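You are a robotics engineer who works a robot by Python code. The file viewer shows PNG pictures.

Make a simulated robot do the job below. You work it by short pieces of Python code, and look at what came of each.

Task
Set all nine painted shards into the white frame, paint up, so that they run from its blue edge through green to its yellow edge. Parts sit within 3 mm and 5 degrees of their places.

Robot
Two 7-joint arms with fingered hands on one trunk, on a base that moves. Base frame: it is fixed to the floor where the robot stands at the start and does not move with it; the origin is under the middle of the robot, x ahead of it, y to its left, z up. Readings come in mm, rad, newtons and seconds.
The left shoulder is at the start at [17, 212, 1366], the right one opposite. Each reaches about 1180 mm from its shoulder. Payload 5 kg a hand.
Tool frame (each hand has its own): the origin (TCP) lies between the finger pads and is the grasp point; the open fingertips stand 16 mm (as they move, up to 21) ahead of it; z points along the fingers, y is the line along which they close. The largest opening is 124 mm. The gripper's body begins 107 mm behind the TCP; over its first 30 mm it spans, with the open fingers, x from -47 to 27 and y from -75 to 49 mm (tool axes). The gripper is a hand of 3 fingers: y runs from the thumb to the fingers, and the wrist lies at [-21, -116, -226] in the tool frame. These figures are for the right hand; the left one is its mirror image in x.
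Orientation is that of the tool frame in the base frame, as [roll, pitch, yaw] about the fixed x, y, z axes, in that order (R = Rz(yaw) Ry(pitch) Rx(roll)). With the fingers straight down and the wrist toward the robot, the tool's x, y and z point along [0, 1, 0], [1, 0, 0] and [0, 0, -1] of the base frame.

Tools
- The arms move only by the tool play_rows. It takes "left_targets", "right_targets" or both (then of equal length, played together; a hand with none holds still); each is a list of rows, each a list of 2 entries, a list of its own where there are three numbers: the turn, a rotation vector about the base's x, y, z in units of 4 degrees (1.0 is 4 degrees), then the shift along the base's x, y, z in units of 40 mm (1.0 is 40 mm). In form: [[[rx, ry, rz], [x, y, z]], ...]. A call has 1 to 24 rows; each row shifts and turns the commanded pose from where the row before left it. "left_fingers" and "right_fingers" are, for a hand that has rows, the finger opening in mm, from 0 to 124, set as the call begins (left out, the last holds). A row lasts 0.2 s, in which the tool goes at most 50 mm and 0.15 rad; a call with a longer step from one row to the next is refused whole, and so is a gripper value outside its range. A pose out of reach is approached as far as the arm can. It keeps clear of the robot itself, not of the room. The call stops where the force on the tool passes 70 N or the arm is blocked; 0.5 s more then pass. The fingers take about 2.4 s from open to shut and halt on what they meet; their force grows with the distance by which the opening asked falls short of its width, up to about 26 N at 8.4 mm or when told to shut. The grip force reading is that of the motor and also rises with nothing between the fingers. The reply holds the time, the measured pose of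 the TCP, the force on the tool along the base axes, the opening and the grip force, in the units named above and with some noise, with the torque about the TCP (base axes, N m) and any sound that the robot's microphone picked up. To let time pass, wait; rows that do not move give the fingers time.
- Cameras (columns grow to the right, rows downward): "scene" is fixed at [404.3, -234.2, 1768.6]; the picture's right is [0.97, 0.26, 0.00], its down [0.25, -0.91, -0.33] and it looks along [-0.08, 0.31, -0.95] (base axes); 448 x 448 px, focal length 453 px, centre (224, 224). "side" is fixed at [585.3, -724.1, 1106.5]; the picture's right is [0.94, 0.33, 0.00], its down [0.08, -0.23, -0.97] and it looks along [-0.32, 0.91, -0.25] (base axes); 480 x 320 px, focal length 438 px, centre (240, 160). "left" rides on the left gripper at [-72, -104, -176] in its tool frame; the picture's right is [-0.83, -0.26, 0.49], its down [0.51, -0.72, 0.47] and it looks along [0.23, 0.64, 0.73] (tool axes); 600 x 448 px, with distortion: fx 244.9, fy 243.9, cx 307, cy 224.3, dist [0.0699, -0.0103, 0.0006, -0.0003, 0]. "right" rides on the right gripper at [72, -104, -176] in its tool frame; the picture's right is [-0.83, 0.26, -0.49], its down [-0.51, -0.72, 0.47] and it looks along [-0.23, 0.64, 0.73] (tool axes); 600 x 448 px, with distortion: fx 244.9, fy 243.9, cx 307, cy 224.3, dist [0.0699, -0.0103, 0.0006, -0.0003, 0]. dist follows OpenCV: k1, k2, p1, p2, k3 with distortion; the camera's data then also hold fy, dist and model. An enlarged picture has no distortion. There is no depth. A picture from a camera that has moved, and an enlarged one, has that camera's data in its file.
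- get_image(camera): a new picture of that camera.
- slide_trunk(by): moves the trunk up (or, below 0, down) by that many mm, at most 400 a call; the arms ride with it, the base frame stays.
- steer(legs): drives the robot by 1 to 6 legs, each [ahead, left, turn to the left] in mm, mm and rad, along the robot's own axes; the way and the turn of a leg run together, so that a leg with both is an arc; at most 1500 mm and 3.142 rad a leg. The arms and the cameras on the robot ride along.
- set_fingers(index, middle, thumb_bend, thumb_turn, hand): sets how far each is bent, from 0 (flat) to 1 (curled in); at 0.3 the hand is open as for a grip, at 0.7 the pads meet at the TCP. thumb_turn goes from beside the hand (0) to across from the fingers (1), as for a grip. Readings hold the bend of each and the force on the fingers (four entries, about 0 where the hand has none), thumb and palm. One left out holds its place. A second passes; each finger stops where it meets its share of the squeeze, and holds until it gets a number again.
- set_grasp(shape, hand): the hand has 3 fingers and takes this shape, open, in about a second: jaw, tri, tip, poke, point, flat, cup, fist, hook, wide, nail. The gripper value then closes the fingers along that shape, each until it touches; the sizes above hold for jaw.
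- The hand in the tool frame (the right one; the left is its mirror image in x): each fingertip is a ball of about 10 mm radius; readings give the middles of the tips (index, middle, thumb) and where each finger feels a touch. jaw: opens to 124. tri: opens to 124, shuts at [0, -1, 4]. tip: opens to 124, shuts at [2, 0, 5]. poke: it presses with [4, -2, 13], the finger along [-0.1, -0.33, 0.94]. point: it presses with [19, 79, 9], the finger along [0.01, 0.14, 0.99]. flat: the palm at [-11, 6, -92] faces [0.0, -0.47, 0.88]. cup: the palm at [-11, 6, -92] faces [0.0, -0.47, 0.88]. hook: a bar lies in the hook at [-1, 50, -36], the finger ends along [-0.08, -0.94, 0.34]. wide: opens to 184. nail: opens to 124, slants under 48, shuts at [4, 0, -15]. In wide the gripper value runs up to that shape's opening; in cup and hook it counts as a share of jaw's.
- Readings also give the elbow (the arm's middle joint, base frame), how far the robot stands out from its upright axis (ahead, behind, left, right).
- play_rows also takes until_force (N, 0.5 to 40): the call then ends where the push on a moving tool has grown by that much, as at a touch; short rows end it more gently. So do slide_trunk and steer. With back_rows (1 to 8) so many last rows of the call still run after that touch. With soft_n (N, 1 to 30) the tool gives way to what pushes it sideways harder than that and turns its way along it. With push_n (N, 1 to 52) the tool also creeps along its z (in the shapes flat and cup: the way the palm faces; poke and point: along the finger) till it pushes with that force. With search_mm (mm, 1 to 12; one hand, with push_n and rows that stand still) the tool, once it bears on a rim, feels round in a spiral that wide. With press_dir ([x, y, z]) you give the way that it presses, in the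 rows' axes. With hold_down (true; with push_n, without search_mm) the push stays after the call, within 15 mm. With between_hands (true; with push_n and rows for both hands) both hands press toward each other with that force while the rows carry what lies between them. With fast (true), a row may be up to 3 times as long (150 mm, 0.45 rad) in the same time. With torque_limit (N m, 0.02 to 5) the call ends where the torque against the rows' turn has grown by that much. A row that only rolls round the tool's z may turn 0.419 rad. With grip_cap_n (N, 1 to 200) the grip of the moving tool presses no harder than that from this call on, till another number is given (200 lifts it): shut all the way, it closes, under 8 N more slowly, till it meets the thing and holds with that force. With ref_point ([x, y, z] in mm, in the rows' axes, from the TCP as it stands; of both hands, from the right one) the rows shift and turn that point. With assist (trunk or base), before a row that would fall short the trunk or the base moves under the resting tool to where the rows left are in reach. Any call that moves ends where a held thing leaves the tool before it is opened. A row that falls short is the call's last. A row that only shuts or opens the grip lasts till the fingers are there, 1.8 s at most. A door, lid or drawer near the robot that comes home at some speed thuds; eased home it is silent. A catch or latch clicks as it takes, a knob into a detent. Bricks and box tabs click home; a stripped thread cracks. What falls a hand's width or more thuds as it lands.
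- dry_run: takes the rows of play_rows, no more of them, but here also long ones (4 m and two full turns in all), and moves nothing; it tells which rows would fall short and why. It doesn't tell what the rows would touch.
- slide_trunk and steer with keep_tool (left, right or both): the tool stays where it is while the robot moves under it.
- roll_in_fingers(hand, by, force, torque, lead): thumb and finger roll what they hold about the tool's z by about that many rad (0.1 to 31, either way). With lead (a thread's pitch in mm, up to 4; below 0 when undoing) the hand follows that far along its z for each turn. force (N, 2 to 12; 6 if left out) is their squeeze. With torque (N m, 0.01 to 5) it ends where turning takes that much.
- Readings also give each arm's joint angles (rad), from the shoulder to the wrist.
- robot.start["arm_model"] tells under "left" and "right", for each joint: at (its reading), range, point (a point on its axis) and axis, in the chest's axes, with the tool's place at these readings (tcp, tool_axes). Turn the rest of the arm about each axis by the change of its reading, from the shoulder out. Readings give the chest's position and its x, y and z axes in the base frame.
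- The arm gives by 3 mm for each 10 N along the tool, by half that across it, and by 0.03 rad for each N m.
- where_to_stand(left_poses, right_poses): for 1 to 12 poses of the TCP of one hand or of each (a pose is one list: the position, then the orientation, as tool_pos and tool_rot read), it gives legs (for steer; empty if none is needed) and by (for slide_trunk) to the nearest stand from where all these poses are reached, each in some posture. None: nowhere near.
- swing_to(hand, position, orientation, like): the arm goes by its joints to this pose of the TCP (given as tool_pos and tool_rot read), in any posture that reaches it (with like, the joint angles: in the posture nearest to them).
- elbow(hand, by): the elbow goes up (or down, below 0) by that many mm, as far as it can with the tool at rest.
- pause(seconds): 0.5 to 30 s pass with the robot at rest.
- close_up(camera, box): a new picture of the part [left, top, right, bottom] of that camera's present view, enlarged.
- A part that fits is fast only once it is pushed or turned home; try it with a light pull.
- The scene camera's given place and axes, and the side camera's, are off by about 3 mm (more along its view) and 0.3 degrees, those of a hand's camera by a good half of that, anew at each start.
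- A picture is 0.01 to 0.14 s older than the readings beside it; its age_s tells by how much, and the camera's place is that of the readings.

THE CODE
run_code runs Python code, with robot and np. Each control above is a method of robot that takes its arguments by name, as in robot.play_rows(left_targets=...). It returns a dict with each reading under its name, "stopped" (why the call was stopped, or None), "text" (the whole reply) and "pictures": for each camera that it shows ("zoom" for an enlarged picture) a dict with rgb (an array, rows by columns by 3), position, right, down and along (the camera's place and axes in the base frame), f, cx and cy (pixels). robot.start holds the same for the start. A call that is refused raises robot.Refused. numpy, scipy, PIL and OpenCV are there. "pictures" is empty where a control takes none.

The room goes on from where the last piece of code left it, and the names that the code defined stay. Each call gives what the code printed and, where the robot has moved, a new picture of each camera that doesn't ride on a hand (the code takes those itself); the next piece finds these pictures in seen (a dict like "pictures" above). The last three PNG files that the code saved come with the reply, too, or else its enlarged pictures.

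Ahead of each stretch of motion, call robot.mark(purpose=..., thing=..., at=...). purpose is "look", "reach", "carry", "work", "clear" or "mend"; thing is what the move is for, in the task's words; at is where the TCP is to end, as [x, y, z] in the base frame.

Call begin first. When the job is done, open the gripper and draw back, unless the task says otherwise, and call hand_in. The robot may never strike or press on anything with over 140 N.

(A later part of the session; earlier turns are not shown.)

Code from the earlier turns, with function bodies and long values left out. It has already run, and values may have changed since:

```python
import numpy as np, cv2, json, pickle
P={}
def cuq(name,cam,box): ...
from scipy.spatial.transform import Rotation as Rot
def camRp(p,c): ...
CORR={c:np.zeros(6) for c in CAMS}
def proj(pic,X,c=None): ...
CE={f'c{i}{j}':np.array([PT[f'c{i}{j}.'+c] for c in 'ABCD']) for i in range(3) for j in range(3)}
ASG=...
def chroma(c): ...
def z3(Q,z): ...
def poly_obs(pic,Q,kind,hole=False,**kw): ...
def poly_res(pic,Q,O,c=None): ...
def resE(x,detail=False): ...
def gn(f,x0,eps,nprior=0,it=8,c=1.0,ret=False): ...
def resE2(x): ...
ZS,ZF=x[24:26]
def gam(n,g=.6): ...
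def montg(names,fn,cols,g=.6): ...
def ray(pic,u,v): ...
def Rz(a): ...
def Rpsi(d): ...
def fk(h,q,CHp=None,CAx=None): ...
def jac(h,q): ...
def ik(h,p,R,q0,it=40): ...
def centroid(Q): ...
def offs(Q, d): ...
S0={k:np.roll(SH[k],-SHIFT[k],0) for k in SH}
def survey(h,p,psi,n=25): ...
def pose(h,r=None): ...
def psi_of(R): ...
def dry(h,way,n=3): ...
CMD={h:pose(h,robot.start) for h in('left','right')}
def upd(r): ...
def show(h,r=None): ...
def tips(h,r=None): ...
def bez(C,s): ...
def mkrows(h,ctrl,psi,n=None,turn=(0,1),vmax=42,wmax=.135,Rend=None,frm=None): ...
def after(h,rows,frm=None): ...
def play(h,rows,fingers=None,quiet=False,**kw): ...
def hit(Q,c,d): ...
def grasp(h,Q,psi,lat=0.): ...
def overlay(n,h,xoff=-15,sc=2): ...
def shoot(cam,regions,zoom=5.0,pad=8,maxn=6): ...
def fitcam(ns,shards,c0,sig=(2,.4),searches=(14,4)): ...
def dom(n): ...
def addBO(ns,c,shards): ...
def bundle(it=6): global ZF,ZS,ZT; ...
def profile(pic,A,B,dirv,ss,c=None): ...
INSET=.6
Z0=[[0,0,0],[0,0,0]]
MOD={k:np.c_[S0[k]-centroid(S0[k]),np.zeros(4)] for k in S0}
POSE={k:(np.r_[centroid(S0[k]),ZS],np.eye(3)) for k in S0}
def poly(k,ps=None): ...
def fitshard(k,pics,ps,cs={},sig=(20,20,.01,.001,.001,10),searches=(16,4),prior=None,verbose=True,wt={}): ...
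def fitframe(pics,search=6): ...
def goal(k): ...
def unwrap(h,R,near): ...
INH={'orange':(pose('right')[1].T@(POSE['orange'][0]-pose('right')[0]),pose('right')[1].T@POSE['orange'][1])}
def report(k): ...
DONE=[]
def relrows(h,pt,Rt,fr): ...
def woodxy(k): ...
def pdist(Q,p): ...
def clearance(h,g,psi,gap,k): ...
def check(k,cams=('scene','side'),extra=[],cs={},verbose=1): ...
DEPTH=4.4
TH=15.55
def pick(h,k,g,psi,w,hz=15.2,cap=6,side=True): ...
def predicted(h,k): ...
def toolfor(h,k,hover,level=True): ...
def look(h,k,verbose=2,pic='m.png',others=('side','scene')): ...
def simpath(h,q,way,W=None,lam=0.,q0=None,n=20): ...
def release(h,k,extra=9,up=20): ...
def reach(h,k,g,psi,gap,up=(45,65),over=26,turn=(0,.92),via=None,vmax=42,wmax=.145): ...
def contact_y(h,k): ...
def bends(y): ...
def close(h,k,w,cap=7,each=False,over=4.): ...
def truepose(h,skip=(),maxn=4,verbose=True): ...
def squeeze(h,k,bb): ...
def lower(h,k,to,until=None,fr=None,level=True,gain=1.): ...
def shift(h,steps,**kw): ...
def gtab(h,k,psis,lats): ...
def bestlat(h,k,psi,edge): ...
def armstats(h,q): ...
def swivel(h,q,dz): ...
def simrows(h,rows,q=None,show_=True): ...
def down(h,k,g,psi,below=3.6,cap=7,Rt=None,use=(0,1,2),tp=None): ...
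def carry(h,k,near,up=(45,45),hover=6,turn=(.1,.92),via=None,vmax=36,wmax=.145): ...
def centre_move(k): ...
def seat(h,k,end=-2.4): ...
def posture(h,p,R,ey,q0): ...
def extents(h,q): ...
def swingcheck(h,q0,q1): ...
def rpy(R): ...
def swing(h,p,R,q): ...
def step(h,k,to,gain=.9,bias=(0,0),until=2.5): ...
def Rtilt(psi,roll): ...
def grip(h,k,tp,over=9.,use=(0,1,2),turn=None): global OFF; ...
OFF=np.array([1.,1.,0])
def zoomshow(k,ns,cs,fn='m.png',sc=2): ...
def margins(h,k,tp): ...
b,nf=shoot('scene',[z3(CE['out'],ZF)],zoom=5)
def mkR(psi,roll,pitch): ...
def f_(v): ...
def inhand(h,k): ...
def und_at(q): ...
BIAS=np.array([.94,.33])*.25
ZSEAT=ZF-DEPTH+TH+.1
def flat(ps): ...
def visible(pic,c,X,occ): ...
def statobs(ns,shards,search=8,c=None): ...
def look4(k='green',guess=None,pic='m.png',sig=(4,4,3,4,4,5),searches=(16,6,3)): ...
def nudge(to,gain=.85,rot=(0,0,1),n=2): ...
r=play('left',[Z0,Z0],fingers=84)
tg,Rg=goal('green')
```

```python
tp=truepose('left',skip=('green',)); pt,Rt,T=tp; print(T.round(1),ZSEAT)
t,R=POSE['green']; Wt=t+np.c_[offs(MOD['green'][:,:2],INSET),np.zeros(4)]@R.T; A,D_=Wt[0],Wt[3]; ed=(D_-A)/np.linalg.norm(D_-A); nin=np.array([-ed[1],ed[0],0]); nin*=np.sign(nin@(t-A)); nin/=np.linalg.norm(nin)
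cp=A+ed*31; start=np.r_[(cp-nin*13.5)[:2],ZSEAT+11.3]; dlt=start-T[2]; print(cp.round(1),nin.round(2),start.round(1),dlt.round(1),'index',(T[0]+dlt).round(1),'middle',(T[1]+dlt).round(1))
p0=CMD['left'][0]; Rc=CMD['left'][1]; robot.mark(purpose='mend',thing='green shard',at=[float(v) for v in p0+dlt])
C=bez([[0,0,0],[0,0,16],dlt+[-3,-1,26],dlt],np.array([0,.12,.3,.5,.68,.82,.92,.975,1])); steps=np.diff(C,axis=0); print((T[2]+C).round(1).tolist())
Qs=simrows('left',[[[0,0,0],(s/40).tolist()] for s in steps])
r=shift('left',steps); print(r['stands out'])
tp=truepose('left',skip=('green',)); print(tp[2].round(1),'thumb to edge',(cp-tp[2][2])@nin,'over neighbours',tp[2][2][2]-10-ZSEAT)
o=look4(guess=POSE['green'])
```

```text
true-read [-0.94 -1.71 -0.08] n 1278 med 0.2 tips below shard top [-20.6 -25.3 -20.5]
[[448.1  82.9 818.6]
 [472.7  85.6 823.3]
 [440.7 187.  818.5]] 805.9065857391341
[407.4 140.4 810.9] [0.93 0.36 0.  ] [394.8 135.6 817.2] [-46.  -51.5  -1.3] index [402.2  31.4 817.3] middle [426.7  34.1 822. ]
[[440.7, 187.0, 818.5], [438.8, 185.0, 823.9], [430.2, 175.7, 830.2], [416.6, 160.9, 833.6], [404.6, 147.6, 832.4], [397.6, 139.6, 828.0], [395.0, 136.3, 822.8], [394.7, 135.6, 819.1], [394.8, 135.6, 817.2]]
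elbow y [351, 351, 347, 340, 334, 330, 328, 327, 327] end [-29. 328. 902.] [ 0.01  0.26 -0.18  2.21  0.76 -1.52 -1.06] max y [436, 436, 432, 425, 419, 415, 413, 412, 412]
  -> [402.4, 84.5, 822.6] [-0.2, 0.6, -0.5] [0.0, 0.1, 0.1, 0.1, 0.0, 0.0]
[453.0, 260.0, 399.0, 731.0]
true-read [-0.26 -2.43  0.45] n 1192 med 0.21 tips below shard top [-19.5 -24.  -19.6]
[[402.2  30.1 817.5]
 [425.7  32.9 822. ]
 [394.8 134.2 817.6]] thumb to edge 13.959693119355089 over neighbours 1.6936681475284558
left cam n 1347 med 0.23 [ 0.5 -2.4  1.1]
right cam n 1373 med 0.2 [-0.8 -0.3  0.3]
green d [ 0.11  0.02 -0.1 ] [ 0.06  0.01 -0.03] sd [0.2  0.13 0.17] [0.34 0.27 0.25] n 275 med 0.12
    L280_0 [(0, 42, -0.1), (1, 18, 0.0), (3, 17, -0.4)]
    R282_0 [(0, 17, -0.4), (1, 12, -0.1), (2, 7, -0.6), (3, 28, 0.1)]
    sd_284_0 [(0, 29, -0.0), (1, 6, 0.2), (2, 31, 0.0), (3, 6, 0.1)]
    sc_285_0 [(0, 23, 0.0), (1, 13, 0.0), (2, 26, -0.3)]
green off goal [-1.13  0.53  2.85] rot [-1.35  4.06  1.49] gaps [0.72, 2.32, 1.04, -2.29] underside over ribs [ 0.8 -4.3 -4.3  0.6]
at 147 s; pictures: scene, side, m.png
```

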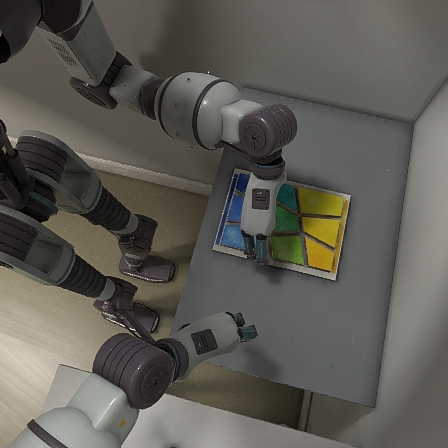

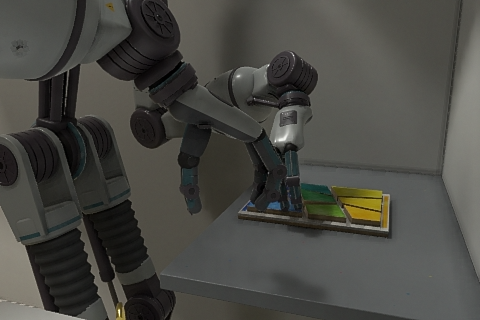

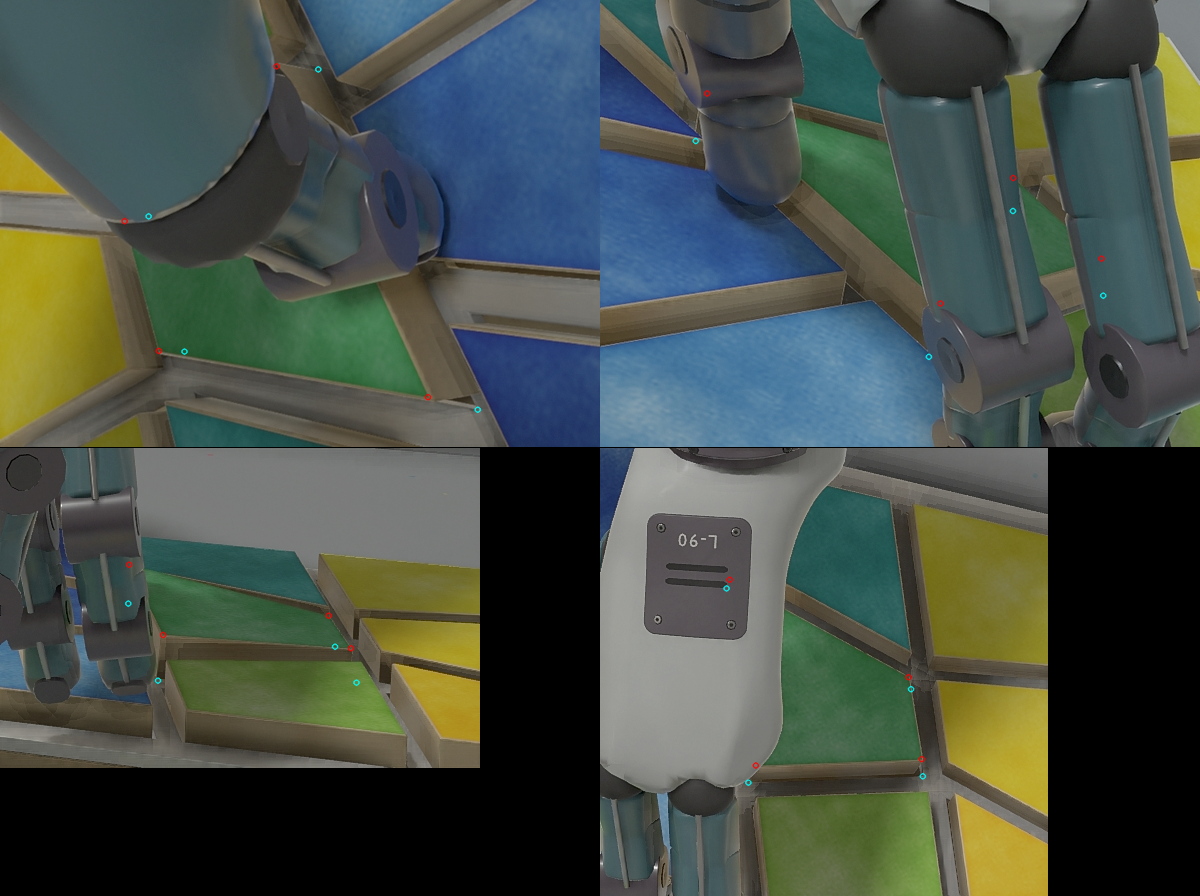

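```python
p0=CMD['left'][0]; robot.mark(purpose='work',thing='green shard',at=[float(v) for v in p0+nin*10.5])
steps=[nin*2.8-ed*1.2+[0,0,-.4],nin*2.5-ed*.8+[0,0,-.4],nin*1.9,nin*1.7,nin*1.6]
r=shift('left',steps,until_force=4)
tg,Rg=goal('green'); gs=((POSE['green'][0]+tg)/2,Rot.from_rotvec(Rot.from_matrix(POSE['green'][1]@Rg.T).as_rotvec()/2).as_matrix()@Rg)
o=look4(guess=gs,searches=(24,10,4))
```

```text
-> [410.9, 90.9, 823.0] [-0.5, 0.2, 0.4] [0.1, 0.1, 0.0, 0.0, 0.0, 0.1]
left cam n 1398 med 0.21 [ 1.3 -2.4  0.7]
right cam n 1437 med 0.19 [-0.9 -0.3  0.3]
green d [-0.16  0.6  -1.36] [ 0.8  -2.13 -0.74] sd [0.19 0.13 0.16] [0.32 0.32 0.24] n 267 med 0.15
    L286_0 [(0, 43, -0.2), (1, 7, 0.0), (2, 7, -0.7), (3, 31, -0.2)]
    R288_0 [(0, 20, -0.2), (1, 10, -0.2), (2, 7, -0.7), (3, 28, -0.0)]
    sd_290_0 [(0, 26, -0.0), (1, 6, 0.1), (2, 28, 0.0)]
    sc_291_0 [(0, 18, 0.1), (1, 13, -0.1), (2, 23, -0.5)]
green off goal [-0.73  0.86  0.07] rot [ 0.12 -0.1   0.01] gaps [0.25, 1.3, 1.99, 0.58] underside over ribs [-4.3 -4.2 -4.3 -4.4]
at 149 s; pictures: scene, side, m.png
```

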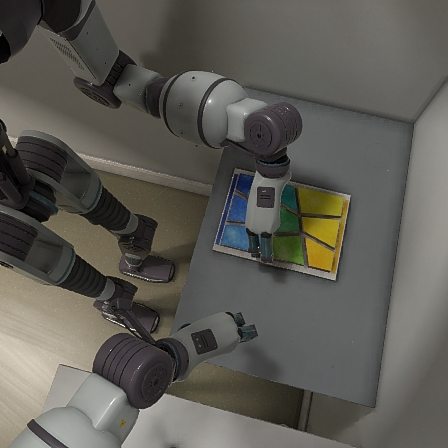

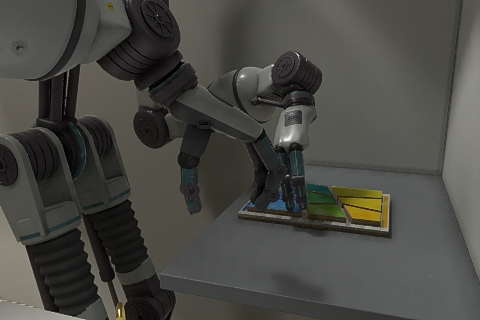

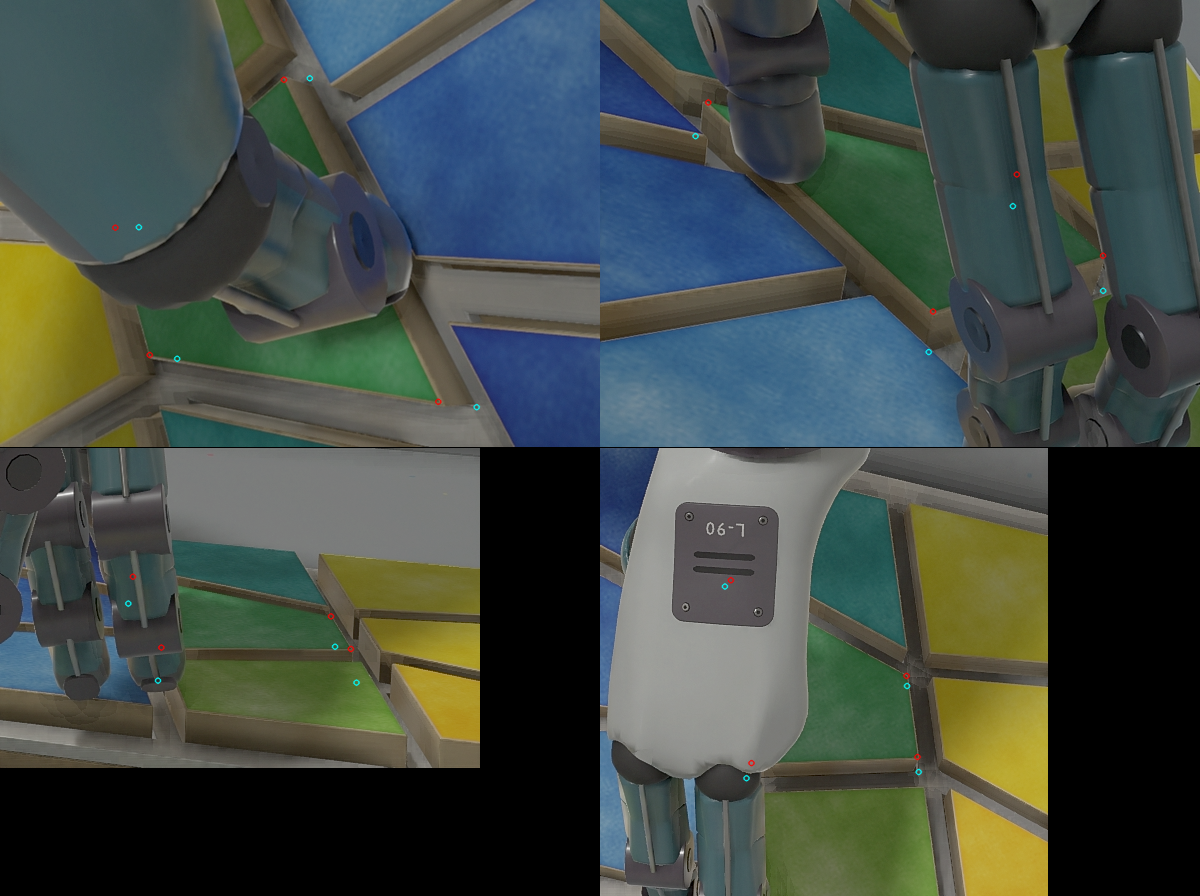

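```python
DONE.append('green')
p0=CMD['left'][0]; tgp=np.array([500,250,985.])
rows=mkrows('left',[p0+[0,0,90],tgp+[-30,-50,0],tgp],10,turn=(.1,1)); Qs=simrows('left',rows); d=robot.dry_run(left_targets=rows); print(len(rows),d['text'])
if 'every row' in d['text'] and max(armstats('left',x)[3] for x in Qs)<455:
    robot.mark(purpose='clear',thing='green shard',at=[float(v) for v in tgp]); r=play('left',rows,fingers=124); print(r['stands out'])
b,nf=shoot('scene',[z3(CE['out'],ZF)],zoom=5.5); b,nsd=shoot('side',[np.vstack([z3(CE['out'],ZF),z3(CE['out'],ZSEAT)])],zoom=5.5); fitframe(nf)
for k in ASG:
    POSE[k]=fitshard(k,nf+nsd,POSE[k],sig=(3,3,3,4,4,4),searches=(8,3),verbose=0); report(k)
cuq('fin1','scene',[205,150,365,310]); cuq('fin2','side',[225,160,405,250]); montg(['fin1','fin2'],'m.png',2,.8)
```

```text
elbow y [328, 330, 320, 307, 295, 282, 270, 258, 247, 236, 226, 217, 209, 203, 198, 196] end [ 81. 196. 890.] [ 0.24 -0.04  0.14  2.41 -0.06 -1.81 -0.02] max y [413, 415, 405, 392, 380, 367, 355, 343, 332, 321, 315, 313, 311, 310, 312, 313]
15 every row is in reach
left fingertips at the last pose, as now bent (base frame): [[553.0, 250.0, 980.0], [548.0, 275.0, 980.0], [448.0, 241.0, 981.0]]
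left t 152.1 stop None pos [498.7 249.5 986.7] psi 10.15 tilt [-0.05 -0.24] F [-0.2, 0.5, -0.4] gap 123.1 grip 0.0 [0.0, 0.0, 0.0, 0.1, 0.1, 0.1] 
   tips [[-9.4, 70.0, 3.0], [15.9, 72.0, 5.9], [-0.9, -72.9, 1.9]] q [0.223, 0.236, -0.003, 2.409, 0.093, -1.815, 0.3] elbow [74.2, 325.9, 904.0] chest [-3.0, 1.1, 1369.6] [-1.6, -0.8, -0.003]
[593.0, 260.0, 395.0, 731.0]
frame shift [-0.04 -0.05] 0.01 n 782 med 0.16
dblue off goal [0.23 0.57 0.16] rot [-0.06  0.03  0.42] gaps [0.35, 0.32, 1.31, 1.07] underside over ribs [-4.3 -4.3 -4.2 -4.2]
blue off goal [ 0.65 -0.56  0.21] rot [-0.06 -0.02  0.01] gaps [1.27, 0.46, 0.18, 1.54] underside over ribs [-4.2 -4.2 -4.2 -4.2]
mblue off goal [-0.32 -0.6   0.22] rot [ 0.1  -0.02  0.1 ] gaps [1.32, 1.42, 0.26, 0.57] underside over ribs [-4.2 -4.1 -4.2 -4.2]
teal off goal [ 0.84 -0.04  0.12] rot [-0.55  0.19 -0.  ] gaps [0.97, 0.16, 0.81, 1.44] underside over ribs [-4.4 -4.6 -4.1 -4. ]
green off goal [-0.68  0.71  0.21] rot [ 0.14 -0.01  0.04] gaps [0.37, 1.32, 1.84, 0.54] underside over ribs [-4.1 -4.1 -4.2 -4.3]
lgreen off goal [ 0.34 -0.62  0.15] rot [0.09 0.07 0.01] gaps [1.43, 0.63, 0.12, 0.85] underside over ribs [-4.2 -4.2 -4.3 -4.3]
lime off goal [-0.55  0.72  0.03] rot [-0.14  0.03 -0.07] gaps [-0.04, 1.15, 1.49, 0.34] underside over ribs [-4.4 -4.5 -4.3 -4.3]
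yellow off goal [-0.79  0.58  0.14] rot [ 0.04 -0.01 -0.  ] gaps [-0.0, 1.51, 1.08, 0.18] underside over ribs [-4.3 -4.2 -4.3 -4.3]
orange off goal [0.2  0.54 0.15] rot [ 0.1   0.01 -0.1 ] gaps [0.1, 0.46, 1.26, 1.08] underside over ribs [-4.2 -4.2 -4.3 -4.3]
at 152 s; pictures: scene, side, m.png
```

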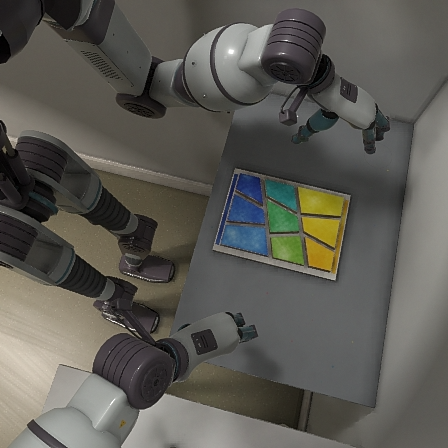

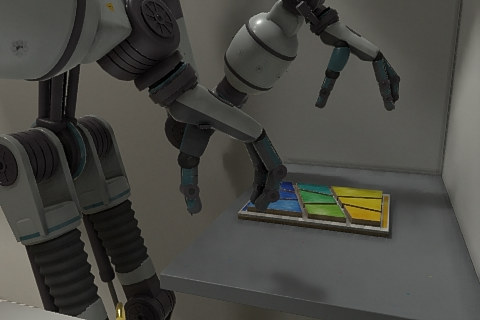

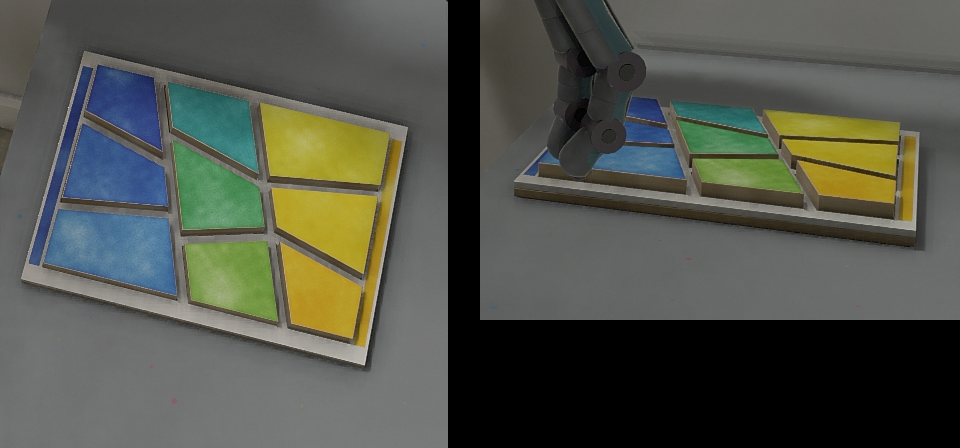

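Request:
hand_in()

```text
Handed in.
```

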